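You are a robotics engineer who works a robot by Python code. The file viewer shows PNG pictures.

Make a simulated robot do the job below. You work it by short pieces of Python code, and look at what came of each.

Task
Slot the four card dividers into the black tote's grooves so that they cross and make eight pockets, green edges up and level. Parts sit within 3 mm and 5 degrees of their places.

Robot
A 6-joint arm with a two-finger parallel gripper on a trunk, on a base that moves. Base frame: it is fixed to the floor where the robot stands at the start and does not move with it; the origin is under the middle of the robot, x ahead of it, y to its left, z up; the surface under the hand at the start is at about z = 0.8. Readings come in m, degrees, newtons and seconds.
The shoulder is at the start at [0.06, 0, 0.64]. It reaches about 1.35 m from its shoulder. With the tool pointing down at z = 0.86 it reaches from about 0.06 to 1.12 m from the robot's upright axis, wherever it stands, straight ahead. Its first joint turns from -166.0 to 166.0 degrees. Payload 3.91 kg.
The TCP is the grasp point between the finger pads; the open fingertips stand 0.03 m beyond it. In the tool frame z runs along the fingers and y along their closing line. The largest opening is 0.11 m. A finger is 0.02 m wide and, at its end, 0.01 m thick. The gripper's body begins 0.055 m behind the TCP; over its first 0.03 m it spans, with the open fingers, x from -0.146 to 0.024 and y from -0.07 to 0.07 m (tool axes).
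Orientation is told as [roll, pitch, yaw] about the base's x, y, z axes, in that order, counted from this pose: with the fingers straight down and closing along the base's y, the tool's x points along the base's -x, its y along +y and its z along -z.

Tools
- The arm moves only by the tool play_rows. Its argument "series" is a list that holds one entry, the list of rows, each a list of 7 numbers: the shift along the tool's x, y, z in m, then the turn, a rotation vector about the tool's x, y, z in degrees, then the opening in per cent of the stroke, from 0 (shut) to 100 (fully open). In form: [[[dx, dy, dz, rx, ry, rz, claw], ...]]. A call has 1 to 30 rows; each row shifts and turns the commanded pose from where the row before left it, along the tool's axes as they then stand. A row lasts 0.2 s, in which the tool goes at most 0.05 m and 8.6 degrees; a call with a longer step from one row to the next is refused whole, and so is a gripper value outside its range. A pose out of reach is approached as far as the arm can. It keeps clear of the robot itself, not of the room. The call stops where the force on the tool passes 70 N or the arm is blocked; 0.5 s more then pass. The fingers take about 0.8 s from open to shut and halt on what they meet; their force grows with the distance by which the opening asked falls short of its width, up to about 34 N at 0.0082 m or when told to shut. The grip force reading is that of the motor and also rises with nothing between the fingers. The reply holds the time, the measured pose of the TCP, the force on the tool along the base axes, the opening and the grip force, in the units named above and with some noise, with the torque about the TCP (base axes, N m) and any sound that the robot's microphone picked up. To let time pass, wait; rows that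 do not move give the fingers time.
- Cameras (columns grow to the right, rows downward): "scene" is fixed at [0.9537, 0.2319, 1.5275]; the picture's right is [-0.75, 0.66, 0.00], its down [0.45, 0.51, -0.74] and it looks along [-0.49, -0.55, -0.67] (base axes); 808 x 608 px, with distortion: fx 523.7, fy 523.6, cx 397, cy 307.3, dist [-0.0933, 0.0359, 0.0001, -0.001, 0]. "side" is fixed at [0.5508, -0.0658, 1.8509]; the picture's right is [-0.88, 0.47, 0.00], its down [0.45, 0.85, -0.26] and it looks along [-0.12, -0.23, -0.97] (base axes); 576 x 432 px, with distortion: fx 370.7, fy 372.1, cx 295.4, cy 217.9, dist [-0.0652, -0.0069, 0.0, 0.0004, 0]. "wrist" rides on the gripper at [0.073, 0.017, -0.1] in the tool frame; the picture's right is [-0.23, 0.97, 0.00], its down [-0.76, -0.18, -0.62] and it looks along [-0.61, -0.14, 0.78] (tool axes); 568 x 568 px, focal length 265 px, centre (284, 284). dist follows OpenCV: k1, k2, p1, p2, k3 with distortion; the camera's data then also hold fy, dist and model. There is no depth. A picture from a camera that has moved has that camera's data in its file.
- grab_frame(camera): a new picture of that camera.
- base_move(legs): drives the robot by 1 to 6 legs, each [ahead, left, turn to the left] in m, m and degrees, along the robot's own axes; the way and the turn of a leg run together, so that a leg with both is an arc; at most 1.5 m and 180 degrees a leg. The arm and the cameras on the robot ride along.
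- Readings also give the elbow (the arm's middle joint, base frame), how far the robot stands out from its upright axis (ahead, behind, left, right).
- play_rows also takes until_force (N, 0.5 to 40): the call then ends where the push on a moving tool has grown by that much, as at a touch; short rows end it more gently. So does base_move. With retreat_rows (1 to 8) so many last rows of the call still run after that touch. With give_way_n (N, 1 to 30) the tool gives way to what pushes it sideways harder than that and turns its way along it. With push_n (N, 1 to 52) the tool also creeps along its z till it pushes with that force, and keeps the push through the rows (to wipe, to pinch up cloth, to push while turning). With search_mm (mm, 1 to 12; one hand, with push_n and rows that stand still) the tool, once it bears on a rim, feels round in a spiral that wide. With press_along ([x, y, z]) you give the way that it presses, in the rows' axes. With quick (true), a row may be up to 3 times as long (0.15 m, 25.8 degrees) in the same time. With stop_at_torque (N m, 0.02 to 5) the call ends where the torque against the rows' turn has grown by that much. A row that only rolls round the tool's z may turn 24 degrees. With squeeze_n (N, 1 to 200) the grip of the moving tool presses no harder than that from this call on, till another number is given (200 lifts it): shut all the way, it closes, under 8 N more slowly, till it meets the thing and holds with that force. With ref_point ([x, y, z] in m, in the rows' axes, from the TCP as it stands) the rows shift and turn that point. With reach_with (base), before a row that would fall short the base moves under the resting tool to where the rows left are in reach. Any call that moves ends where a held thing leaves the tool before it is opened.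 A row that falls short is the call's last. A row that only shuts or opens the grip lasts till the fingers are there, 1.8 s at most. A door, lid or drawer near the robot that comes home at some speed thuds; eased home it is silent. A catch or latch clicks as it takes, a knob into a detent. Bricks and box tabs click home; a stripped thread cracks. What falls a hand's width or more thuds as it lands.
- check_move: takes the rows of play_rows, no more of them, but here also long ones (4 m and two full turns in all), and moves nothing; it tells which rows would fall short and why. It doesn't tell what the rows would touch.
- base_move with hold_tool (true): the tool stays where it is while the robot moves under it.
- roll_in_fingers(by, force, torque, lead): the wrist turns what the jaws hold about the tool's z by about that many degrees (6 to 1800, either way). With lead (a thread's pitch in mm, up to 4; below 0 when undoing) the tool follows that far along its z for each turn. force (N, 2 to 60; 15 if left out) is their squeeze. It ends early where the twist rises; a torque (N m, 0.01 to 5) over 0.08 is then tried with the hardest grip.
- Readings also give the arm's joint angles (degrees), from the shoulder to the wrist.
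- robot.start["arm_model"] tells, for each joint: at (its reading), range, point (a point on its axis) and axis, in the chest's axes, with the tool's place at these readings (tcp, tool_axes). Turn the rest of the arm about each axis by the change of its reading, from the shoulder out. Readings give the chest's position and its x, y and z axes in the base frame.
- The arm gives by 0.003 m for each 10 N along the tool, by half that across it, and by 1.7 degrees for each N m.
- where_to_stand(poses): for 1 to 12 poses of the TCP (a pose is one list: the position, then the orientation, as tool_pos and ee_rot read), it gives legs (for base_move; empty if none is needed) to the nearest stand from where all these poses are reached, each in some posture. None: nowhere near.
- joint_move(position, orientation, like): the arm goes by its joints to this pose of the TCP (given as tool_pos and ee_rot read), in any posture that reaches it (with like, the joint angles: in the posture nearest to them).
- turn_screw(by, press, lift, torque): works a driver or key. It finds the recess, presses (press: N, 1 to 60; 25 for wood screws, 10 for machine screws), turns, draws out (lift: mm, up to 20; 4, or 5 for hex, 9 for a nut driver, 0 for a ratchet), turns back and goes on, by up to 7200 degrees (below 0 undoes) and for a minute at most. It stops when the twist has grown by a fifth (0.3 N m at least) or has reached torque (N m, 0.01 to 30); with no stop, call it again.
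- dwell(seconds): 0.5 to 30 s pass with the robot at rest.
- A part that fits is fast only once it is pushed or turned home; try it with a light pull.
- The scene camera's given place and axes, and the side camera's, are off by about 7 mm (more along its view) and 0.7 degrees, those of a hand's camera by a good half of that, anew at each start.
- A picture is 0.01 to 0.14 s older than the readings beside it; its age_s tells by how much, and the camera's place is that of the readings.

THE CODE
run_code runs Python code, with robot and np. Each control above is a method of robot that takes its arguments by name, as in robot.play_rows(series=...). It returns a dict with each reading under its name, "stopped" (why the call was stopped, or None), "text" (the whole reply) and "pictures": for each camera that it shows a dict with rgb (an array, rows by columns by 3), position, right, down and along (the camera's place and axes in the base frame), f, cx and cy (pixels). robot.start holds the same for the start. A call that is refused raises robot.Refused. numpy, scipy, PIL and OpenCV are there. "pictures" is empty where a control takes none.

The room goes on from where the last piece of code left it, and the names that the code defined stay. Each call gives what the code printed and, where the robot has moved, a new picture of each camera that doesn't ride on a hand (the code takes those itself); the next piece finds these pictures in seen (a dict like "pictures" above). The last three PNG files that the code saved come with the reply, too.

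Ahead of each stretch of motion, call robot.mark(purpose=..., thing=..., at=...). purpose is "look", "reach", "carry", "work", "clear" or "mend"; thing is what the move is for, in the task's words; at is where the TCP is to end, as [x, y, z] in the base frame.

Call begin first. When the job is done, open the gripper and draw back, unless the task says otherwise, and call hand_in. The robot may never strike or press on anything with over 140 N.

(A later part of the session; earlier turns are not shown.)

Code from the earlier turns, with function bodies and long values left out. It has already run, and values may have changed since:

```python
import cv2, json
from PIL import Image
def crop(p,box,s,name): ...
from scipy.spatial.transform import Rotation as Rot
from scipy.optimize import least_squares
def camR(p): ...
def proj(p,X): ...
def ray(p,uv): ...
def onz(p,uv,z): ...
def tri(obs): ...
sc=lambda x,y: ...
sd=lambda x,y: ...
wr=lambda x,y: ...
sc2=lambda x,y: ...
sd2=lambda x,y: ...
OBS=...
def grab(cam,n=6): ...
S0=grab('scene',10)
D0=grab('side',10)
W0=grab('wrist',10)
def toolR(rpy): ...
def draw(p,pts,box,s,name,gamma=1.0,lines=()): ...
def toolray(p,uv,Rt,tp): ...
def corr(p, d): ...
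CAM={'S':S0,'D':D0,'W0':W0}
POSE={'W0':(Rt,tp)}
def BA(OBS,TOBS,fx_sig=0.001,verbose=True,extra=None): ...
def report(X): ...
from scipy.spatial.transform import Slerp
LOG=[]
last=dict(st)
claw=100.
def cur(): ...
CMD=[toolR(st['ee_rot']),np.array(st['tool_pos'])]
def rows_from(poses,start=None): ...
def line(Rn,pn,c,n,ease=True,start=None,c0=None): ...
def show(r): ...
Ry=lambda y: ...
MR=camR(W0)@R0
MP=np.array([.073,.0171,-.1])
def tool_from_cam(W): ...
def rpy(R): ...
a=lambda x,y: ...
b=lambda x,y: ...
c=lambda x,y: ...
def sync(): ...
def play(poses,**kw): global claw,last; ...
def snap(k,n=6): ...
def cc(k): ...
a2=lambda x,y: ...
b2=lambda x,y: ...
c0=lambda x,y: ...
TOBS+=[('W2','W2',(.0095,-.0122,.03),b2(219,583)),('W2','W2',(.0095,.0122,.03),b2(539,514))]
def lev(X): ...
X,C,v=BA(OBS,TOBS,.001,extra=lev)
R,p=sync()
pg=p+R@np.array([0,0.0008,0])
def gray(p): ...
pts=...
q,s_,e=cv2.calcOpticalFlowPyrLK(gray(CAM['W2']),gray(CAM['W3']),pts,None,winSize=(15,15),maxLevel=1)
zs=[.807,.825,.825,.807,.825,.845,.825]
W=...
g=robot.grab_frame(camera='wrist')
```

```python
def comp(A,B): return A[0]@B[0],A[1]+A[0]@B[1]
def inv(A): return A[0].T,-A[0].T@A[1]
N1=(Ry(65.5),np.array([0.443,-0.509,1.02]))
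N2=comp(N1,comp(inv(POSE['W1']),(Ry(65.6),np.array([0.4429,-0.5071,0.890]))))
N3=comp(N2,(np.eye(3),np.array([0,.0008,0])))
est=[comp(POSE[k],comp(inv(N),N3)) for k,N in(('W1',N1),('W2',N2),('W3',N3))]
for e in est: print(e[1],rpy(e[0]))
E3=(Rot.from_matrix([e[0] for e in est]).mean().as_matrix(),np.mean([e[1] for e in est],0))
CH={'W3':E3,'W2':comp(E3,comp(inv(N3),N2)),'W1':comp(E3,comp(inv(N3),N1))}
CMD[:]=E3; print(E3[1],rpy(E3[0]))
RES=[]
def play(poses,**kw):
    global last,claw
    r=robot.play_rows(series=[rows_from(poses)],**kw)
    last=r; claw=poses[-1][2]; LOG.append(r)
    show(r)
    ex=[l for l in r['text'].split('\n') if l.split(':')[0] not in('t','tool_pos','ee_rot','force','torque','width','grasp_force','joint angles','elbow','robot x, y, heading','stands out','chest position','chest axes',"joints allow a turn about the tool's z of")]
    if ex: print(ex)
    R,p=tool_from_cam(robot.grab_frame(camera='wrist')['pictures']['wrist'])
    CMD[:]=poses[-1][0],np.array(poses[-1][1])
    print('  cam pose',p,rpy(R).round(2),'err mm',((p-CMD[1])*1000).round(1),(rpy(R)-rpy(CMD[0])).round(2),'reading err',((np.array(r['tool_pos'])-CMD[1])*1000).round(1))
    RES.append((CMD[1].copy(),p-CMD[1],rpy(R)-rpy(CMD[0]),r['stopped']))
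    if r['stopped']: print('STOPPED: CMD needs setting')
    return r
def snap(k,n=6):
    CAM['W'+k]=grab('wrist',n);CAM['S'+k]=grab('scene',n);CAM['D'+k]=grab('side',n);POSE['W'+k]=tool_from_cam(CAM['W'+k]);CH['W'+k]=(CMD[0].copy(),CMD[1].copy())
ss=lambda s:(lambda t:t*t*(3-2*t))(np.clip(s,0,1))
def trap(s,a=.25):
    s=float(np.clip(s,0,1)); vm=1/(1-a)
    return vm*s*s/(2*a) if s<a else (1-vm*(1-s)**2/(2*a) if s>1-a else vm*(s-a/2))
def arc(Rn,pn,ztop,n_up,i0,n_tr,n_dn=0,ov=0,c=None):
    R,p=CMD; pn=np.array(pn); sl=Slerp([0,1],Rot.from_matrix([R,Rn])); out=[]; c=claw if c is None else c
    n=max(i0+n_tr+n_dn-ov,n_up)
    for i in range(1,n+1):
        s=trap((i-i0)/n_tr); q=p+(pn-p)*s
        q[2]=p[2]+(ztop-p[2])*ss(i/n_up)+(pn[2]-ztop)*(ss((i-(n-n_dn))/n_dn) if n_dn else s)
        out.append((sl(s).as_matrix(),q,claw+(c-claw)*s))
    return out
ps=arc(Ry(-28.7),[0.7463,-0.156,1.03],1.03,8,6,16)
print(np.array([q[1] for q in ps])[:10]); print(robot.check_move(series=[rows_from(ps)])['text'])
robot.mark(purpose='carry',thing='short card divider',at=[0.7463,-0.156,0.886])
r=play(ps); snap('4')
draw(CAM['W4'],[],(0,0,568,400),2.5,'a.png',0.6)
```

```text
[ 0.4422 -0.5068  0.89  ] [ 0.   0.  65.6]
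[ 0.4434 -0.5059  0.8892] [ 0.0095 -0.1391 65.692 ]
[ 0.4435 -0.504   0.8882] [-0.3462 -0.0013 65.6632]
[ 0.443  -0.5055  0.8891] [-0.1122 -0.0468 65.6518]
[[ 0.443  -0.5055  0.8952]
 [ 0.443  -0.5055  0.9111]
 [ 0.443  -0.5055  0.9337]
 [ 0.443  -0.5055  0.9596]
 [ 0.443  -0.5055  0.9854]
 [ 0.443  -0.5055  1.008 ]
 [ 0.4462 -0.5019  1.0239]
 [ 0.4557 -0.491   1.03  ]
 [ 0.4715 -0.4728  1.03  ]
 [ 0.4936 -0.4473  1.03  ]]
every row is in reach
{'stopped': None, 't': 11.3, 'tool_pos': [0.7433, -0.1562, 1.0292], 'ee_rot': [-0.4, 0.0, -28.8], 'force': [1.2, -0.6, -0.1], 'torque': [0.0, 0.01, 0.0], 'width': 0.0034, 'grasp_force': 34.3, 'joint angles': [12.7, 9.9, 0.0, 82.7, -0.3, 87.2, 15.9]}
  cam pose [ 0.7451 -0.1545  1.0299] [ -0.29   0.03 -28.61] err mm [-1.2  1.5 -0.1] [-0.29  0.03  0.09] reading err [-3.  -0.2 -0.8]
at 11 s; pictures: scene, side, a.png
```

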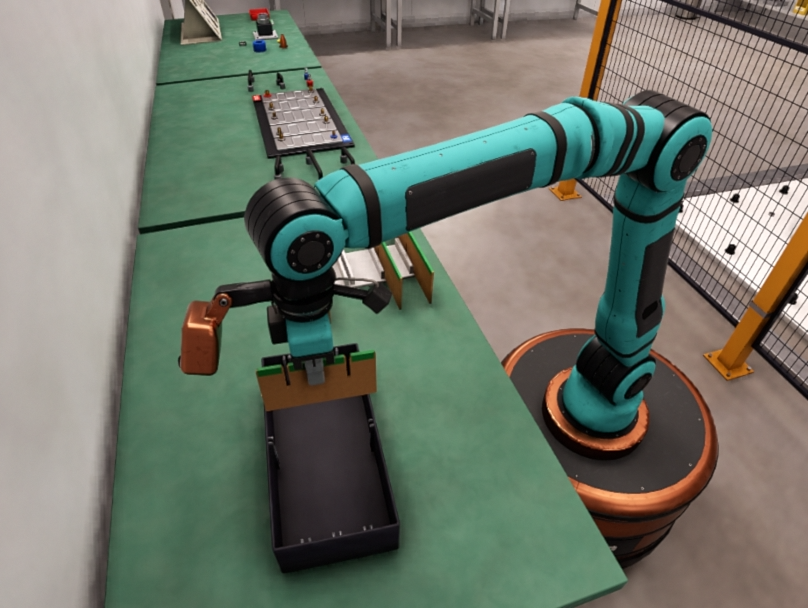

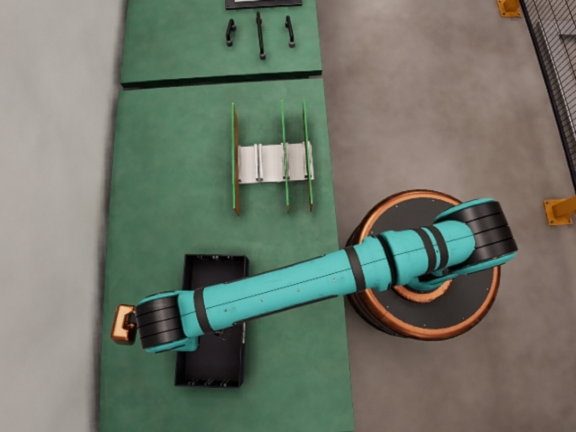

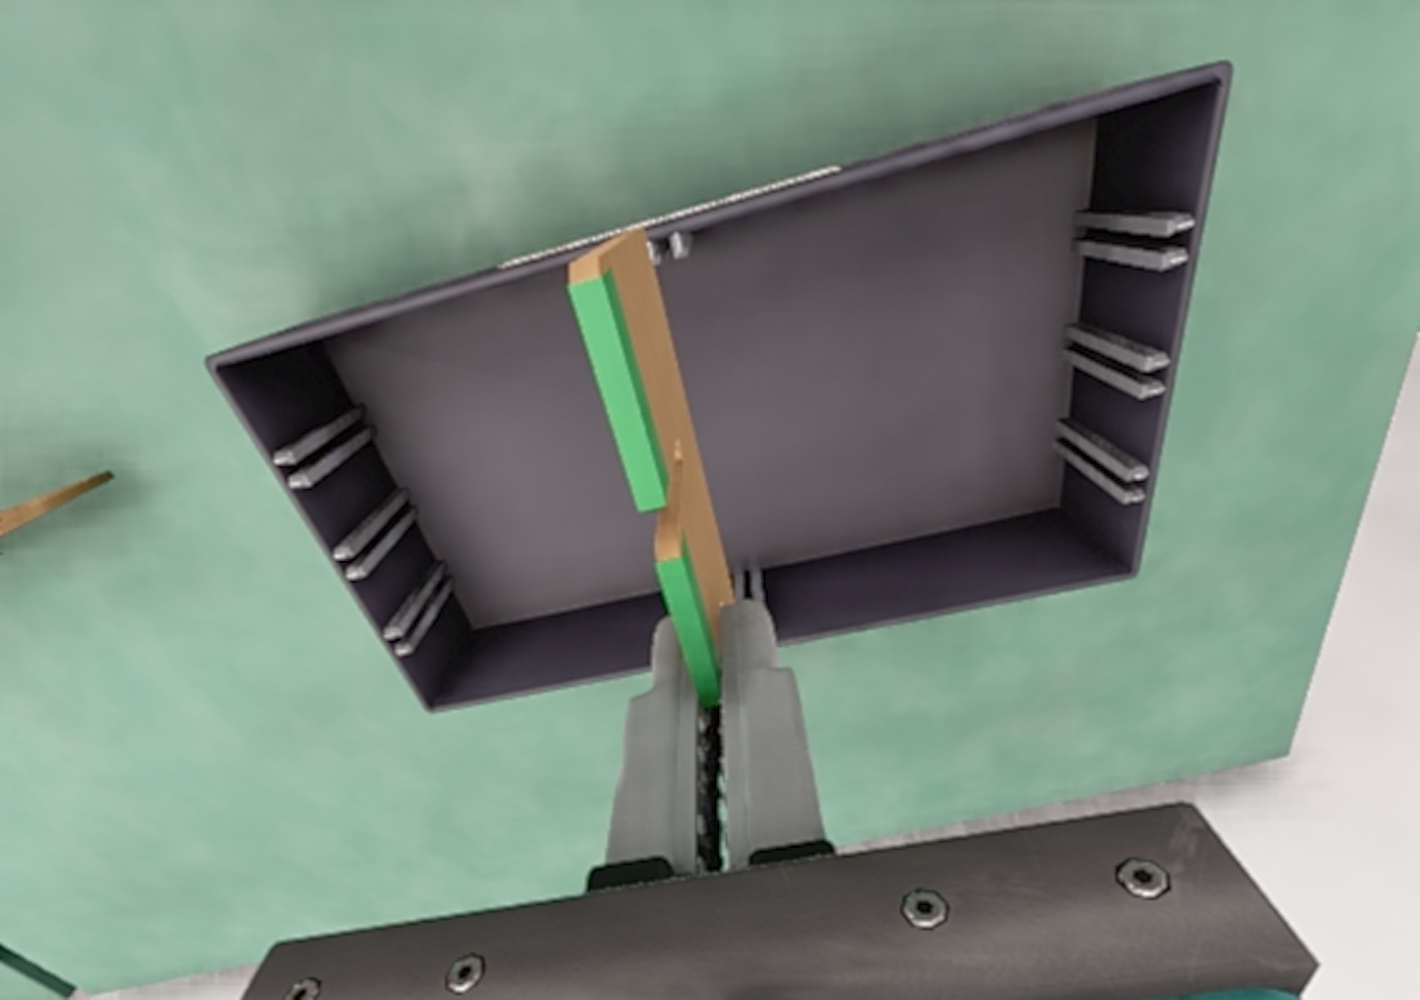

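```python
draw(CAM['W4'],[],(75,125,205,295),7,'a.png',0.6)
draw(CAM['W4'],[],(405,15,505,240),6,'b.png',0.6)
draw(CAM['S4'],[],(245,335,395,465),8,'c.png',0.7)
```

```text
at 11 s; pictures: a.png, b.png, c.png
```

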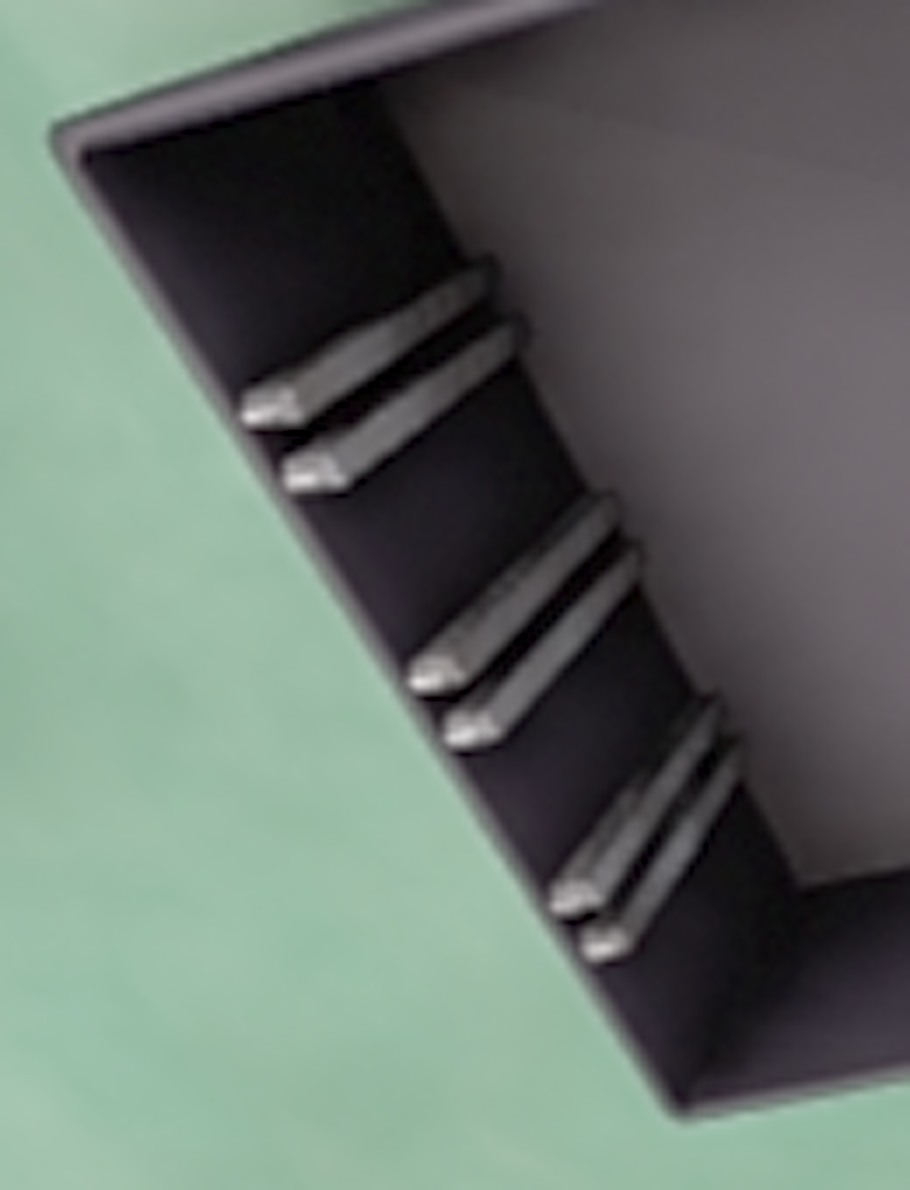

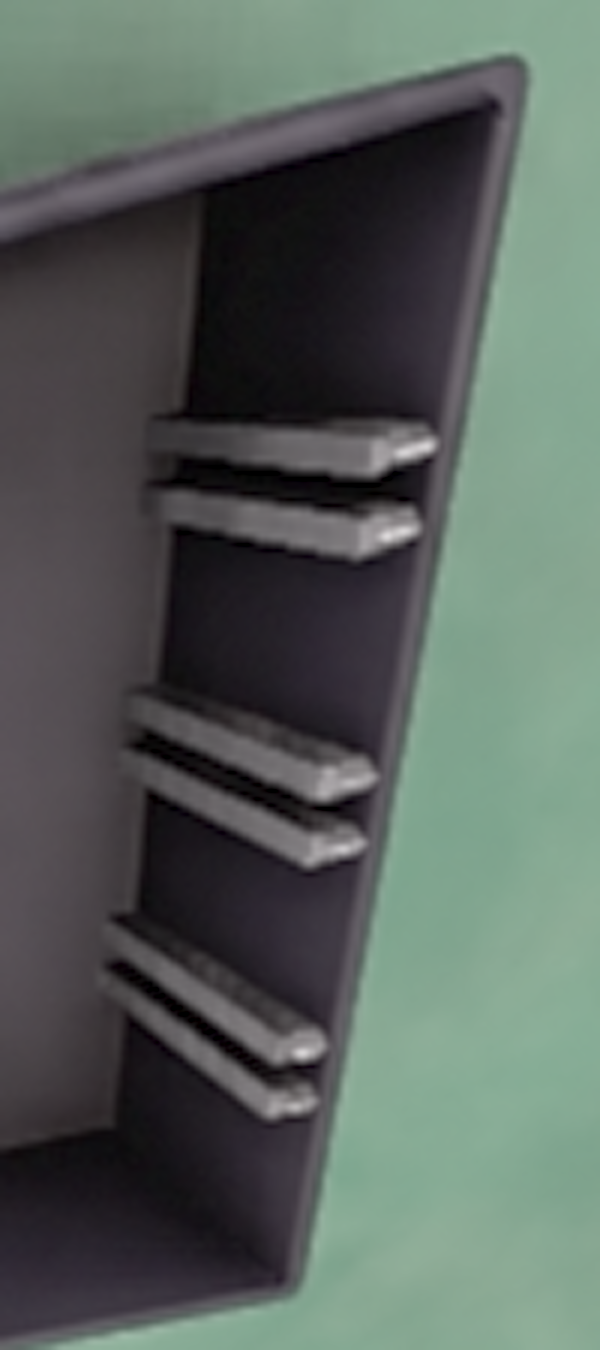

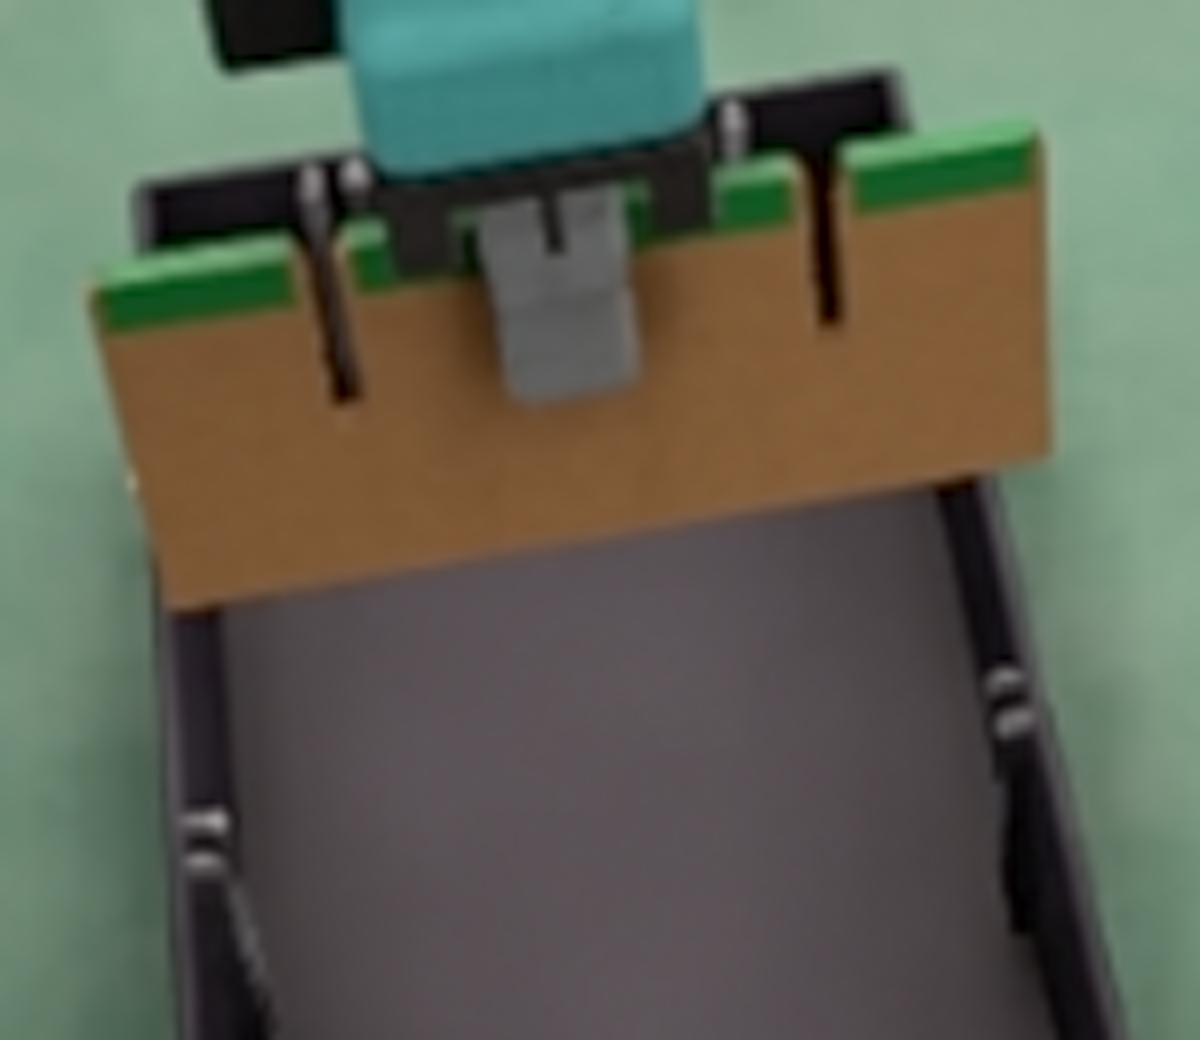

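```python
from scipy.ndimage import map_coordinates
PAR={};PRI={}
def par(n,val,sig=None):
    PAR[n]=np.atleast_1d(np.array(val,float)).copy()
    if sig is not None: PRI[n]=(PAR[n].copy(),np.broadcast_to(np.array(sig,float),PAR[n].shape).copy())
dg=np.radians(1)
sg=np.r_[.007,.007,.012,[.7*dg]*3]
par('dS',np.zeros(6),sg);par('dD',np.zeros(6),sg);par('dW',np.zeros(6),sg*.6)
PAR['dS'][:]=v[:6];PAR['dD'][:]=v[6:12];PAR['dW'][:]=v[12:18]
par('fing',[0,0,0],[.0005,.002,.001])
par('tote',[.7463,-.156,61.3*dg,.872],[.05,.05,.1,.05])
par('tdim',[.1615,.0785,.003,.07,.0048,.04,.0035,.002],[.01,.01,.002,.01,.002,.003,.002,.003]) # Li,Wi,wall,depth,ribhalf,pitch,rib inset,rib drop
par('ddim',[.0772,.160,.084,.002,.0022],[.005,.005,.005,.0001,.001]) # Ls,Ll,H,half thick,green inset
par('rz',.891,.05)
for n in 'ABSC':
    m=(X[n+'_near']+X[n+'_far'])/2; par('r'+n,[m[0],m[1],65.6*dg,0],[.05,.05,.1,1.5*dg])
par('choff',np.zeros(6),np.r_[[.001]*3,[.12*dg]*3])
VIEWS=[]
def addview(k): par('T'+k,np.zeros(6)); VIEWS.append(k)
CH['W0']=POSE['W0']
for k in '01234': addview('W'+k)
def rv(x): return cv2.Rodrigues(np.asarray(x,float))[0]
def Tview(P,k):
    d=P['T'+k]; R,p=CH[k]; return rv(d[3:])@R,p+d[:3]
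def camof(P,k):
    if k[0]=='W':
        R,p=Tview(P,k); Rc=R@MR.T; pos=p+R@MP; d=P['dW']; b=W0
    else:
        b=S0 if k[0]=='S' else D0; Rc=CR[k[0]]; pos=b['position']; d=P['d'+k[0]]
    q={a:b[a] for a in('f','fy','cx','cy','dist') if a in b}
    q['position']=pos+Rc@d[:3]; q['R']=(Rc@rv(d[3:])).T; q['right'],q['down'],q['along']=q['R']; return q
CR={'S':camR(S0).T,'D':camR(D0).T}
_camR=camR
def camR(p): return p['R'] if 'R' in p else _camR(p)
def view(k): q=camof(PAR,k); q['f32']=CAM[k]['f32']; q['rgb']=CAM[k]['rgb']; return q
def Rz(a): c,s=np.cos(a),np.sin(a); return np.array([[c,-s,0],[s,c,0],[0,0,1.]])
def totept(P,q,n='tote'): t=P[n]; return np.array(q,float)@Rz(t[2]).T+[t[0],t[1],P['tote'][3]]
def rackpt(P,n,q):
    t=P['r'+n]; q=np.array(q,float); return q@(Rz(t[2])@rv([t[3],0,0])).T+[t[0],t[1],P['rz'][0]]
def heldT(P,h): d=P[h]; return rv(d[3:]),d[:3]
def heldpt(P,h,k,q):
    R,p=comp(Tview(P,k),heldT(P,h)); return np.array(q,float)@R.T+p
def toolpt(P,k,q): R,p=Tview(P,k); return np.array(q,float)@R.T+p
PTS=[];EDG=[]
for n in 'ABSC':
    i=0 if n=='S' else 1
    for e,s in(('_near',1),('_far',-1)):
        for c_,uv in OBS[n+e]: PTS.append((n+e,c_,lambda P,n=n,s=s,i=i:rackpt(P,n,[s*(P['ddim'][i]-.001),0,0]),uv,.7))
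    for c_,uv in OBS[n+'_nb']: PTS.append((n+'_nb',c_,lambda P,n=n,i=i,y=(.002 if c_=='W0' else 0):rackpt(P,n,[P['ddim'][i],y,-P['ddim'][2]]),uv,.8))
par('mouth',.00435,.001)
def gx(P,j): 
    pt=P['tdim'][5];m=P['mouth'][0]; return [P['ddim'][0]-P['ddim'][4],pt+m,pt-m,m,-m,-pt+m][j-1]
for j in range(1,7):
    for c_,uv in OBS['g%d'%j]: PTS.append(('g%d'%j,c_,lambda P,j=j:rackpt(P,'S',[-gx(P,j),0,0]),uv,.4))
for c_,uv in OBS['S_fb']: PTS.append(('S_fb',c_,lambda P:rackpt(P,'S',[-P['ddim'][0],.002,-P['ddim'][2]]),uv,.5))
for c_,pk,t,uv in TOBS: PTS.append(('fing',c_,lambda P,pk=pk,t=t:toolpt(P,pk,np.array(t)+P['fing']*[1,np.sign(t[1]),1]),uv,.7))
def rib(P,e,g,s): d=P['tdim']; return totept(P,[e*(d[0]-d[6]),g*d[5]+s*d[4],-d[7]])
def srib(P,e,s): d=P['tdim']; return totept(P,[s*d[4],e*(d[1]-d[6]),-d[7]])
a4=lambda x,y:(75+x/7,125+y/7); b4=lambda x,y:(405+x/6,15+y/6); s0=lambda x,y:(255+x/8,335+y/8); s4=lambda x,y:(245+x/8,335+y/8)
order=[(1,1),(1,-1),(0,1),(0,-1),(-1,1),(-1,-1)]
def addribs(k,e,f,L,o=order,sig=.6):
    for (g,s),u in zip(o,L): PTS.append(('rib%d%d%d'%(e,g,s),k,lambda P,e=e,g=g,s=s:rib(P,e,g,s),f(*u),sig))
addribs('W4',-1,a4,[(268,407),(311,472),(433,678),(467,731),(574,898),(602,943)])
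addribs('W4',1,b4,[(412,440),(393,528),(353,777),(342,843),(303,1046),(295,1101)])
addribs('S',-1,s0,[(231,180),(275,174),(421,150),(467,144),(610,121),(653,114)][::-1])
addribs('S',1,sc2,[(248,843),(279,838),(375,818),(404,813),(498,794),(526,789)][::-1])
for e,s,u in[(-1,-1,(125,821)),(-1,1,(123,861)),(1,-1,(925,682)),(1,1,(932,722))]: PTS.append(('srib','S',lambda P,e=e,s=s:srib(P,e,s),s0(*u),.6))
for k,e,s,u in[('W4',-1,-1,a4(803,889)),('W4',1,-1,b4(117,1127)),('S',-1,-1,s0(130,406)),('S',-1,1,s0(812,298))]:
    PTS.append(('floor',k,lambda P,e=e,s=s:totept(P,[e*P['tdim'][0],s*P['tdim'][1],-P['tdim'][3]]),u,.7))
for e,u in[(-1,a4(78,152)),(1,b4(503,92))]: PTS.append(('inner','W4',lambda P,e=e:totept(P,[e*P['tdim'][0],P['tdim'][1],0]),u,.7))
par('hS',[0,0,-.0017,0,0,0],[.01,.0002,.01,.15*dg,1*dg,.1*dg])
def findedge(k,fn,t0=.08,t1=.92,n=20,hw=3.,feat=None,minc=12):
    cam=view(k); A,B=fn(PAR); out=[]; im=CAM[k]['f32']
    for t in np.linspace(t0,t1,n):
        u,u2=proj(cam,[A+(B-A)*t,A+(B-A)*(t+.001)]); d=(u2-u)/np.linalg.norm(u2-u); nn=np.array([-d[1],d[0]]); ok=True
        for it,h in enumerate((hw,2.)):
            s=np.linspace(-h,h,int(h*10)+1); prof=0
            for o in(-1,0,1):
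                q=u+np.outer(s,nn)+o*d-.5; prof=prof+np.stack([map_coordinates(im[:,:,c],[q[:,1],q[:,0]],order=1) for c in range(3)],1)/3
            dc=prof[-3:].mean(0)-prof[:3].mean(0); f=prof@(np.array(feat,float) if feat is not None else dc/np.linalg.norm(dc))
            lo,hi=f[:3].mean(),f[-3:].mean()
            if abs(hi-lo)<minc: ok=False;break
            f=(f-lo)/(hi-lo); ix=np.where((f[:-1]<.5)&(f[1:]>=.5))[0]
            if len(ix)!=1: ok=False;break
            i=ix[0]; u=u+nn*(s[i]+(s[1]-s[0])*(.5-f[i])/(f[i+1]-f[i]))
        if ok: out.append(u)
    return np.array(out)
def addedge(name,k,fn,sig=.2,**kw):
    u=findedge(k,fn,**kw)
    if len(u)<3: print('no edge',name,k); return
    b=CAM[k]; K=np.array([[b['f'],0,b['cx']],[0,b.get('fy',b['f']),b['cy']],[0,0,1.]])
    nrm=cv2.undistortPoints(u.reshape(-1,1,2),K,np.array(b.get('dist',np.zeros(5)),float))[:,0]
    keep=np.ones(len(u),bool)
    for it in range(3):
        m=nrm[keep].mean(0); nv=np.linalg.svd(nrm[keep]-m)[2][1]; e=(nrm-m)@nv*b['f']; keep=abs(e-np.median(e))<max(.3,2.5*np.median(abs(e-np.median(e)))*1.5)
    EDG[:]=[e for e in EDG if e[:2]!=(name,k)]
    EDG.append((name,k,fn,np.c_[nrm[keep],np.ones(keep.sum())],sig*np.sqrt(keep.sum()/2),u[keep]))
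def solve(verbose=True,free=None):
    names=[n for n in PAR if free is None or n in free]; sz=np.cumsum([0]+[len(PAR[n]) for n in names])
    def unp(x): P=dict(PAR); P.update({n:x[sz[i]:sz[i+1]] for i,n in enumerate(names)}); return P
    def res(x,det=False):
        P=unp(x); r=[(P[n]-m)/s for n,(m,s) in PRI.items()]; Cs={}; D=[]
        for k in VIEWS:
            R,p=Tview(P,k); Rr,pr=POSE[k]
            r.append((p-pr)/.001); r.append(cv2.Rodrigues(R@Rr.T)[0].ravel()/(.17*dg))
            if k!='W0' and k not in NOCH: r.append((P['T'+k]-P['choff'])/np.r_[[.0007]*3,[.08*dg]*3])
        def cam(k):
            kk=k if k[0]=='W' else k[0]
            if kk not in Cs: Cs[kk]=camof(P,kk)
            return Cs[kk]
        for n,k,fn,uv,s in PTS:
            e=proj(cam(k),fn(P))[0]-uv; r.append(e/s); D.append((n,k,e))
        for n,k,fn,h,s,_ in EDG:
            c=cam(k); A,B=(fn(P)-c['position'])@c['R'].T; l=np.array([A[1]*B[2]-A[2]*B[1],A[2]*B[0]-A[0]*B[2],A[0]*B[1]-A[1]*B[0]]); e=h@l/np.hypot(l[0],l[1])*c['f']; r.append(e/s); D.append((n,k,np.array([e[:len(e)//2].mean(),e[len(e)//2:].mean()])))
        return D if det else np.concatenate(r)
    s=least_squares(res,np.concatenate([PAR[n] for n in names]),x_scale=.001,loss='soft_l1',f_scale=2.,max_nfev=12)
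    PAR.update({k:np.array(x) for k,x in unp(s.x).items()})
    if verbose:
        print('cost',s.cost); en={e[0] for e in EDG}
        print([(n,k,e.round(1).tolist()) for n,k,e in res(s.x,True) if abs(e).max()>(.3 if n in en else .9)])
NOCH=set()
for x_,u in[(-1,(169,613)),(1,(1055,461))]: PTS.append(('hcorner','S4',lambda P,x_=x_:heldpt(P,'hS','W4',[x_*P['ddim'][0],.002,P['ddim'][2]]),s4(*u),.6))
def rep(*ns):
    for n in ns:
        p=PAR[n]
        if len(p)==6: print(n,(p[:3]*1000).round(2),(p[3:]/dg).round(2))
        elif n.startswith('tote'): print(n,p[[0,1]],p[3:],(p[2]/dg).round(2))
        elif n[0]=='r' and len(p)==4: print(n,p[:2],(p[2:]/dg).round(2))
        else: print(n,(p*1000).round(2))
import time;t=time.time();solve();print(time.time()-t); rep(*PAR)
```

```text
cost 52.25000436729063
[('S_far', 'S', [-0.1, -1.2]), ('fing', 'W0', [1.5, -0.0]), ('floor', 'W4', [-1.5, 0.9]), ('floor', 'S', [-0.9, 0.0])]
2.2083351612091064
dS [ -0.32   9.02 -11.92] [-0.23  0.63 -0.44]
dD [-3.26 -0.04  3.3 ] [-0.27  0.13 -0.33]
dW [-3.2  -5.87 -7.07] [0.38 0.38 0.28]
fing [-0.29  0.69  0.85]
tote [ 0.7482 -0.1551] [0.8742] 61.23
tdim [162.02  77.71   3.    70.94   4.64  39.83   3.41   0.29]
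ddim [ 76.88 160.19  84.45   2.     2.24]
rz [891.09]
rA [ 0.3111 -0.4474] [65.61  0.  ]
rB [ 0.37   -0.4741] [65.6  0. ]
rS [ 0.4429 -0.5069] [65.62 -0.  ]
rC [ 0.5019 -0.5332] [65.6 -0. ]
choff [-0.34  0.35 -0.3 ] [-0.    0.01  0.01]
TW0 [ 0.65 -0.25  0.2 ] [ 0.   -0.02 -0.01]
TW1 [-0.62 -0.48  0.32] [-0.01  0.01 -0.02]
TW2 [ 0.8   0.46 -0.21] [0.03 0.   0.  ]
TW3 [-0.05  0.54 -0.38] [-0.01 -0.01  0.  ]
TW4 [-2.08  1.28 -1.36] [-0.04  0.05  0.06]
mouth [4.36]
hS [ 2.26  0.08 -0.35] [-0.01  0.01 -0.  ]
at 11 s; pictures: none, as the robot has not moved
```

```python
def rv(x):
    a,b,c=x; K=np.array([[0,-c,b],[c,0,-a],[-b,a,0.]]); t=np.sqrt(a*a+b*b+c*c)
    return np.eye(3)+K+K@K/2 if t<1e-4 else np.eye(3)+np.sin(t)/t*K+(1-np.cos(t))/t**2*K@K
def logR(M): return np.array([M[2,1]-M[1,2],M[0,2]-M[2,0],M[1,0]-M[0,1]])/2
def solve(verbose=True,free=None,nfev=15):
    names=[n for n in PAR if free is None or n in free]; sz=np.cumsum([0]+[len(PAR[n]) for n in names])
    def unp(x): P=dict(PAR); P.update({n:x[sz[i]:sz[i+1]] for i,n in enumerate(names)}); return P
    def res(x,det=False):
        P=unp(x); r=[(P[n]-m)/s for n,(m,s) in PRI.items()]; Cs={}; D=[]
        for k in VIEWS:
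            R,p=Tview(P,k); Rr,pr=POSE[k]
            r.append((p-pr)/.001); r.append(logR(R@Rr.T)/(.17*dg))
            if k!='W0' and k not in NOCH: r.append((P['T'+k]-P['choff'])/np.r_[[.0007]*3,[.08*dg]*3])
        for k1,k2,sg in LINK: r.append((P['T'+k1]-P['T'+k2])/np.r_[[sg]*3,[sg*2]*3])
        def cam(k):
            kk=k if k[0]=='W' else k[0]
            if kk not in Cs: Cs[kk]=camof(P,kk)
            return Cs[kk]
        for n,k,fn,uv,s in PTS:
            e=proj(cam(k),fn(P))[0]-uv; r.append(e/s); D.append((n,k,e))
        for n,k,fn,h,s,_ in EDG:
            c=cam(k); A,B=(fn(P)-c['position'])@c['R'].T; l=np.array([A[1]*B[2]-A[2]*B[1],A[2]*B[0]-A[0]*B[2],A[0]*B[1]-A[1]*B[0]]); e=h@l/np.hypot(l[0],l[1])*c['f']; r.append(e/s)
            if det: D.append((n,k,np.array([e[:len(e)//2].mean(),e[len(e)//2:].mean()])))
        return D if det else np.concatenate(r)
    x=np.concatenate([PAR[n] for n in names])
    for it in range(4):
        r0=res(x); J=np.stack([(res(x+1e-6*e)-r0)/1e-6 for e in np.eye(len(x))],1); dx=np.zeros(len(x))
        for j in range(10):
            wt=1/np.sqrt(1+((r0+J@dx)/2)**2); H=J.T@(J*wt[:,None]); dx=-np.linalg.solve(H,J.T@(wt*r0))
        x=x+dx
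        if abs(dx).max()<5e-5: break
    PAR.update({k:np.array(a) for k,a in unp(x).items()})
    global SD; sd=np.sqrt(np.diag(np.linalg.inv(H))); SD={n:sd[sz[i]:sz[i+1]] for i,n in enumerate(names)}
    if verbose:
        print('cost',(res(x)**2).sum()/2,'it',it); en={e[0] for e in EDG}
        print([(n,k,e.round(1).tolist()) for n,k,e in res(x,True) if abs(e).max()>(.35 if n in en else 1.)])
LINK=[('W2','W3',.0002)]
solve()
def rim(P,a,b,n='tote'):
    d=P['tdim']; L,W=d[0]+d[2],d[1]+d[2]; return totept(P,[[a[0]*L,a[1]*W,-.0005],[b[0]*L,b[1]*W,-.0005]],n)
RIM={'far':((-1,-1),(-1,1)),'near':((1,-1),(1,1)),'out':((-1,-1),(1,-1)),'in':((-1,1),(1,1))}
G=[0,1,0]
def rimedge(k,s,tag='',n='tote',**kw): addedge('rim'+s+tag,k,lambda P:rim(P,*RIM[s],n),feat=G,sig=.25,**kw)
rimedge('W4','far');rimedge('W4','near');rimedge('W4','out','a',t0=.03,t1=.33);rimedge('W4','out','b',t0=.6,t1=.97)
rimedge('S','far');rimedge('S','in');rimedge('S','out')
rimedge('D','far');rimedge('D','near');rimedge('D','out')
def hedge(name,k,h,pk,f,**kw): addedge(name,k,lambda P:heldpt(P,h,pk,f(*P['ddim'])),**kw)
hedge('hbot','S4','hS','W4',lambda Ls,Ll,H,t,g:[[-Ls,t,H],[Ls,t,H]],feat=[1,0,-1])
hedge('hend+','S4','hS','W4',lambda Ls,Ll,H,t,g:[[Ls,t,0],[Ls,t,H]],t0=.2,feat=[1,-1,0],sig=.3)
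hedge('hend-','S4','hS','W4',lambda Ls,Ll,H,t,g:[[-Ls,t,0],[-Ls,t,H]],t0=.2,t1=.85,feat=[1,-1,0],sig=.3)
def overlay(k,box,s,name,gamma=.7,extra=()):
    c=view(k); return draw(c,[u for e in EDG if e[1]==k for u in e[5]]+[p[3] for p in PTS if p[1]==k],box,s,name,gamma,lines=[proj(c,e[2](PAR)) for e in EDG if e[1]==k]+[proj(c,l) for l in extra])
solve(); rep(*PAR)
overlay('S4',(245,335,395,465),8,'c.png')
overlay('W4',(70,10,510,300),3,'b.png')
i1=draw(CAM['W4'],[],(220,80,290,130),12,None,0.8); i2=draw(CAM['W3'],[],(220,80,290,130),12,None,0.8)
i3=draw(CAM['W4'],[],(245,190,305,290),12,None,0.8)
Image.fromarray(np.hstack([np.vstack([i1,i2]),i3])).save('a.png')
```

```text
cost 37.202320354393414 it 1
[('S_far', 'S', [-0.3, -1.4])]
cost 81.49502735906653 it 2
[('S_far', 'S', [-0.4, -1.4]), ('fing', 'W0', [1.1, 0.2]), ('rimout', 'S', [1.0, -1.0]), ('rimfar', 'D', [-0.5, 0.1])]
dS [ -1.43  -3.02 -17.09] [-0.78  0.71 -0.26]
dD [-0.56  2.07 -0.01] [-0.13 -0.06 -0.01]
dW [-2.37 -6.05 -9.44] [0.16 0.09 0.22]
fing [0.   1.03 0.08]
tote [ 0.7484 -0.1566] [0.8802] 61.12
tdim [160.92  77.42   2.72  73.54   4.64  39.93   2.4    2.91]
ddim [ 77.01 160.42  83.63   1.99   2.18]
rz [892.8]
rA [ 0.3101 -0.4478] [65.52  0.07]
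rB [ 0.3691 -0.4746] [65.52 -0.05]
rS [ 0.442  -0.5076] [65.56 -0.21]
rC [ 0.5011 -0.5342] [65.52 -0.42]
choff [-0.06  0.24 -0.13] [-0.05  0.08  0.02]
TW0 [-0.54  0.08  0.56] [ 0.12 -0.03 -0.03]
TW1 [-1.22 -0.42  0.43] [-0.06  0.12 -0.01]
TW2 [ 0.73  0.42 -0.31] [-0.02  0.06  0.03]
TW3 [ 0.67  0.45 -0.32] [-0.03  0.06  0.03]
TW4 [-0.57  0.58 -0.37] [-0.14  0.13  0.05]
mouth [4.36]
hS [ 4.18  0.   -4.57] [-0.   -0.19  0.01]
at 11 s; pictures: c.png, b.png, a.png
```

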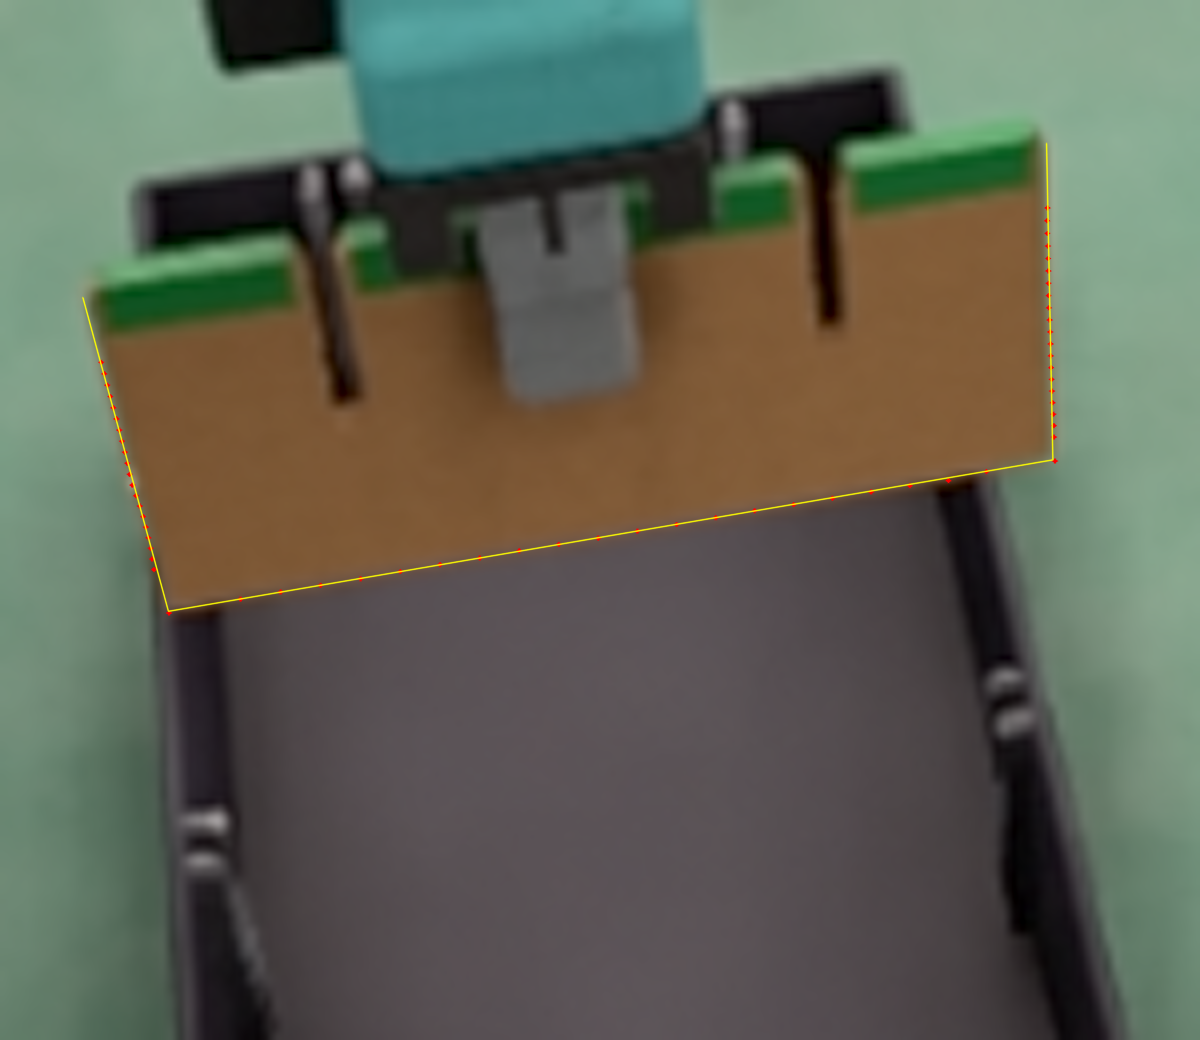

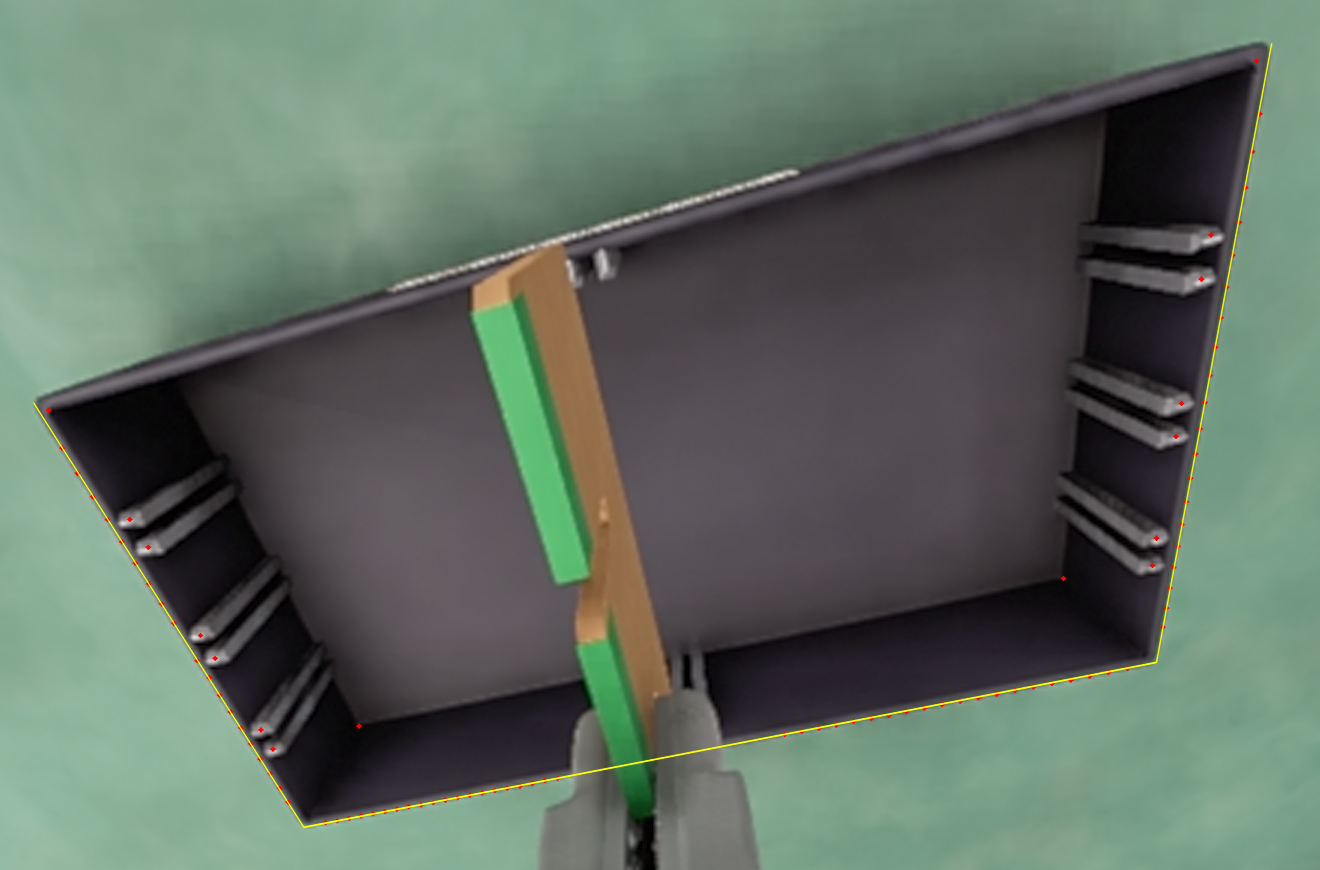

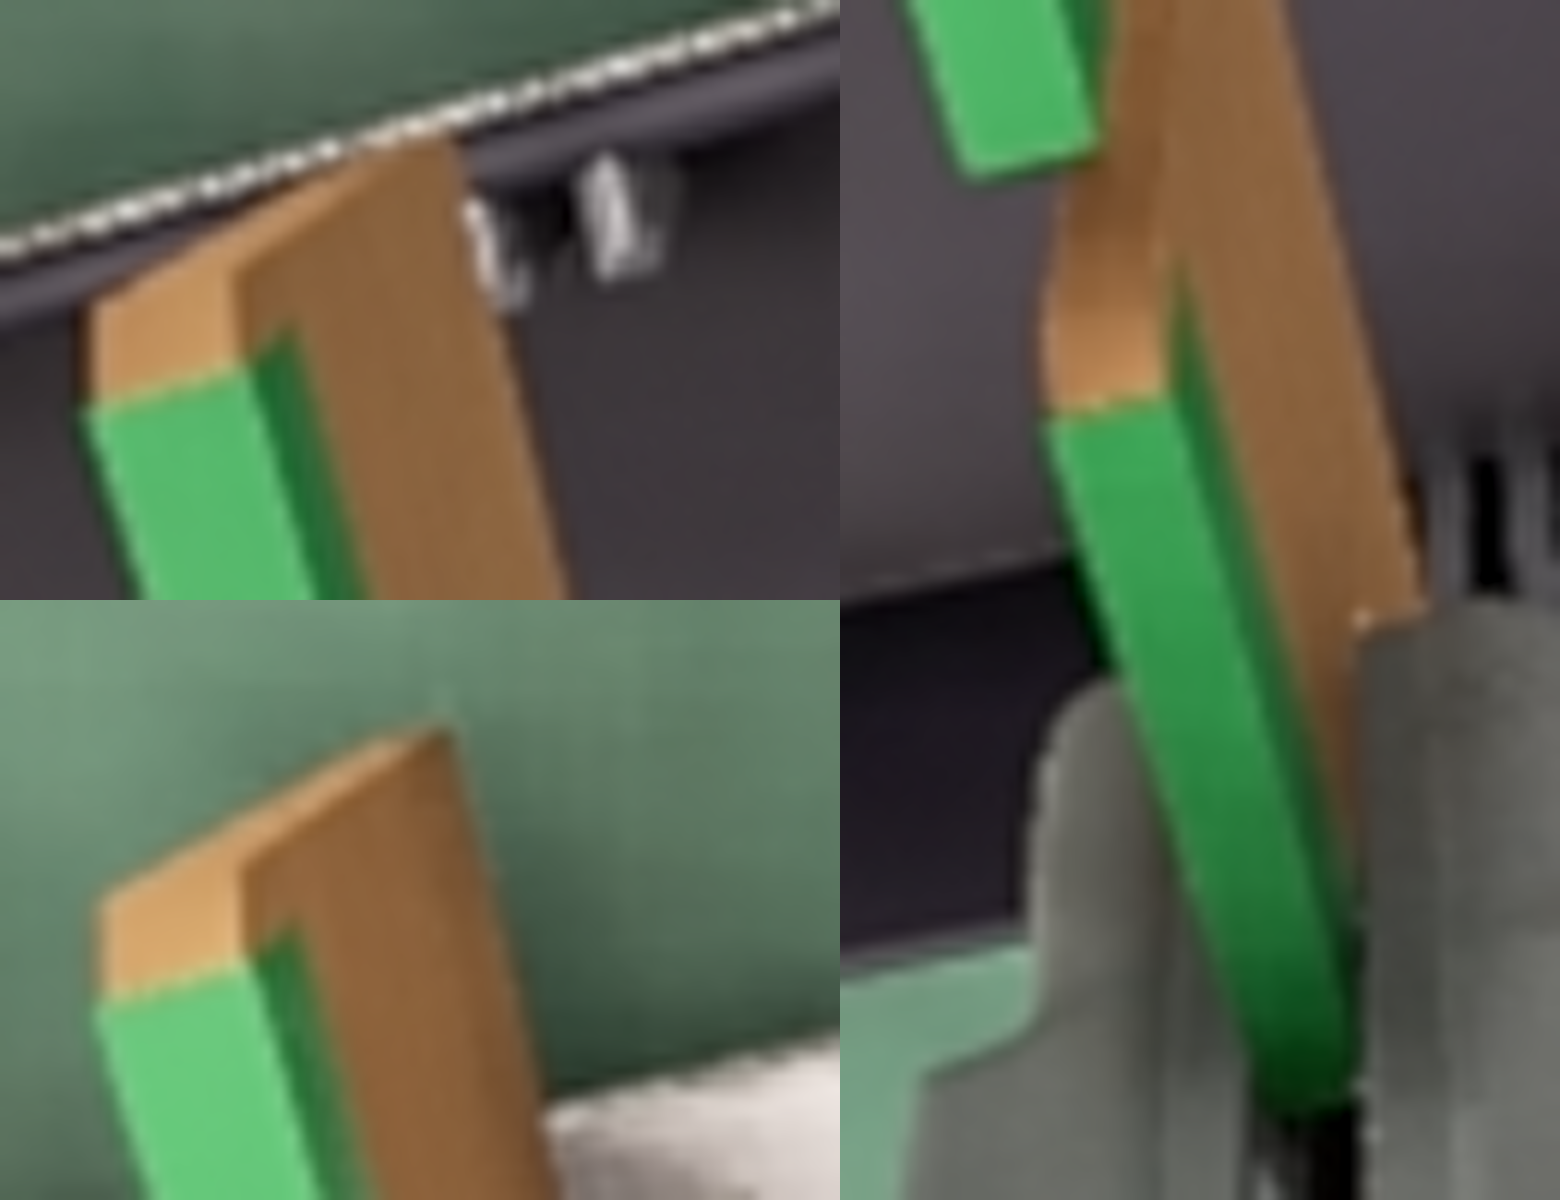

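```python
f1=lambda x,y:(220+x/12,80+y/12); f3=lambda x,y:(245+(x-840)/12,190+y/12)
for j,u in[(1,f1(168,390)),(2,f3(1033,168)),(3,f3(1109,408)),(4,f3(1305,1115))]:
    PTS.append(('hg%d'%j,'W4',lambda P,j=j:heldpt(P,'hS','W4',[gx(P,j),0,0]),u,.4))
PTS.append(('hfb','W4',lambda P:heldpt(P,'hS','W4',[P['ddim'][0],.002,P['ddim'][2]]),f1(452,127),.4))
for s,u in[(1,f1(610,205)),(-1,f1(482,238))]: PTS.append(('srib','W4',lambda P,s=s:srib(P,1,s),u,.6))
hedge('hbot','W4','hS','W4',lambda Ls,Ll,H,t,g:[[-.03,t,H],[Ls,t,H]],feat=[1,0,-1])
PTS.append(('fing','S4',lambda P:toolpt(P,'W4',np.array([0,.0125,.03])+P['fing']*[1,1,1]),s4(577,399),1.2))
solve(); rep(*PAR); print(SD['tote'],SD['hS'])
overlay('S',(240,330,420,590),5,'c.png')
overlay('D',(160,240,265,400),7,'b.png')
```

```text
cost 90.34798837791571 it 1
[('S_far', 'S', [-0.3, -1.3]), ('fing', 'W0', [1.0, 0.3]), ('fing', 'S4', [0.3, 1.7]), ('rimin', 'S', [0.0, 0.4]), ('rimout', 'S', [1.0, -1.0]), ('rimfar', 'D', [-0.5, 0.1])]
dS [ -3.25  -1.54 -16.96] [-0.7   0.81 -0.31]
dD [-0.68  1.96  0.25] [-0.13 -0.06  0.  ]
dW [-2.22 -6.35 -9.29] [0.08 0.04 0.22]
fing [0.09 0.96 0.04]
tote [ 0.7485 -0.1569] [0.8799] 61.09
tdim [160.96  77.47   2.69  73.53   4.61  39.89   2.25   3.15]
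ddim [ 76.88 160.4   83.35   2.01   2.13]
rz [892.79]
rA [ 0.3102 -0.448 ] [65.5   0.11]
rB [ 0.3691 -0.4748] [65.5  -0.01]
rS [ 0.442  -0.5077] [65.53 -0.26]
rC [ 0.5011 -0.5343] [65.5  -0.38]
choff [-0.07  0.26 -0.14] [-0.07  0.08  0.01]
TW0 [-0.52  0.01  0.61] [ 0.17  0.01 -0.01]
TW1 [-1.34 -0.46  0.4 ] [-0.08  0.13 -0.02]
TW2 [ 0.78  0.43 -0.23] [-0.04  0.06  0.02]
TW3 [ 0.71  0.45 -0.25] [-0.05  0.06  0.02]
TW4 [-0.62  0.7  -0.5 ] [-0.17  0.12  0.03]
mouth [4.35]
hS [ 3.4  -0.02 -4.02] [-0.01 -0.14  0.02]
[0.0008 0.0008 0.0017 0.0015] [0.0005 0.0001 0.0012 0.0018 0.0029 0.0015]
at 11 s; pictures: c.png, b.png
```

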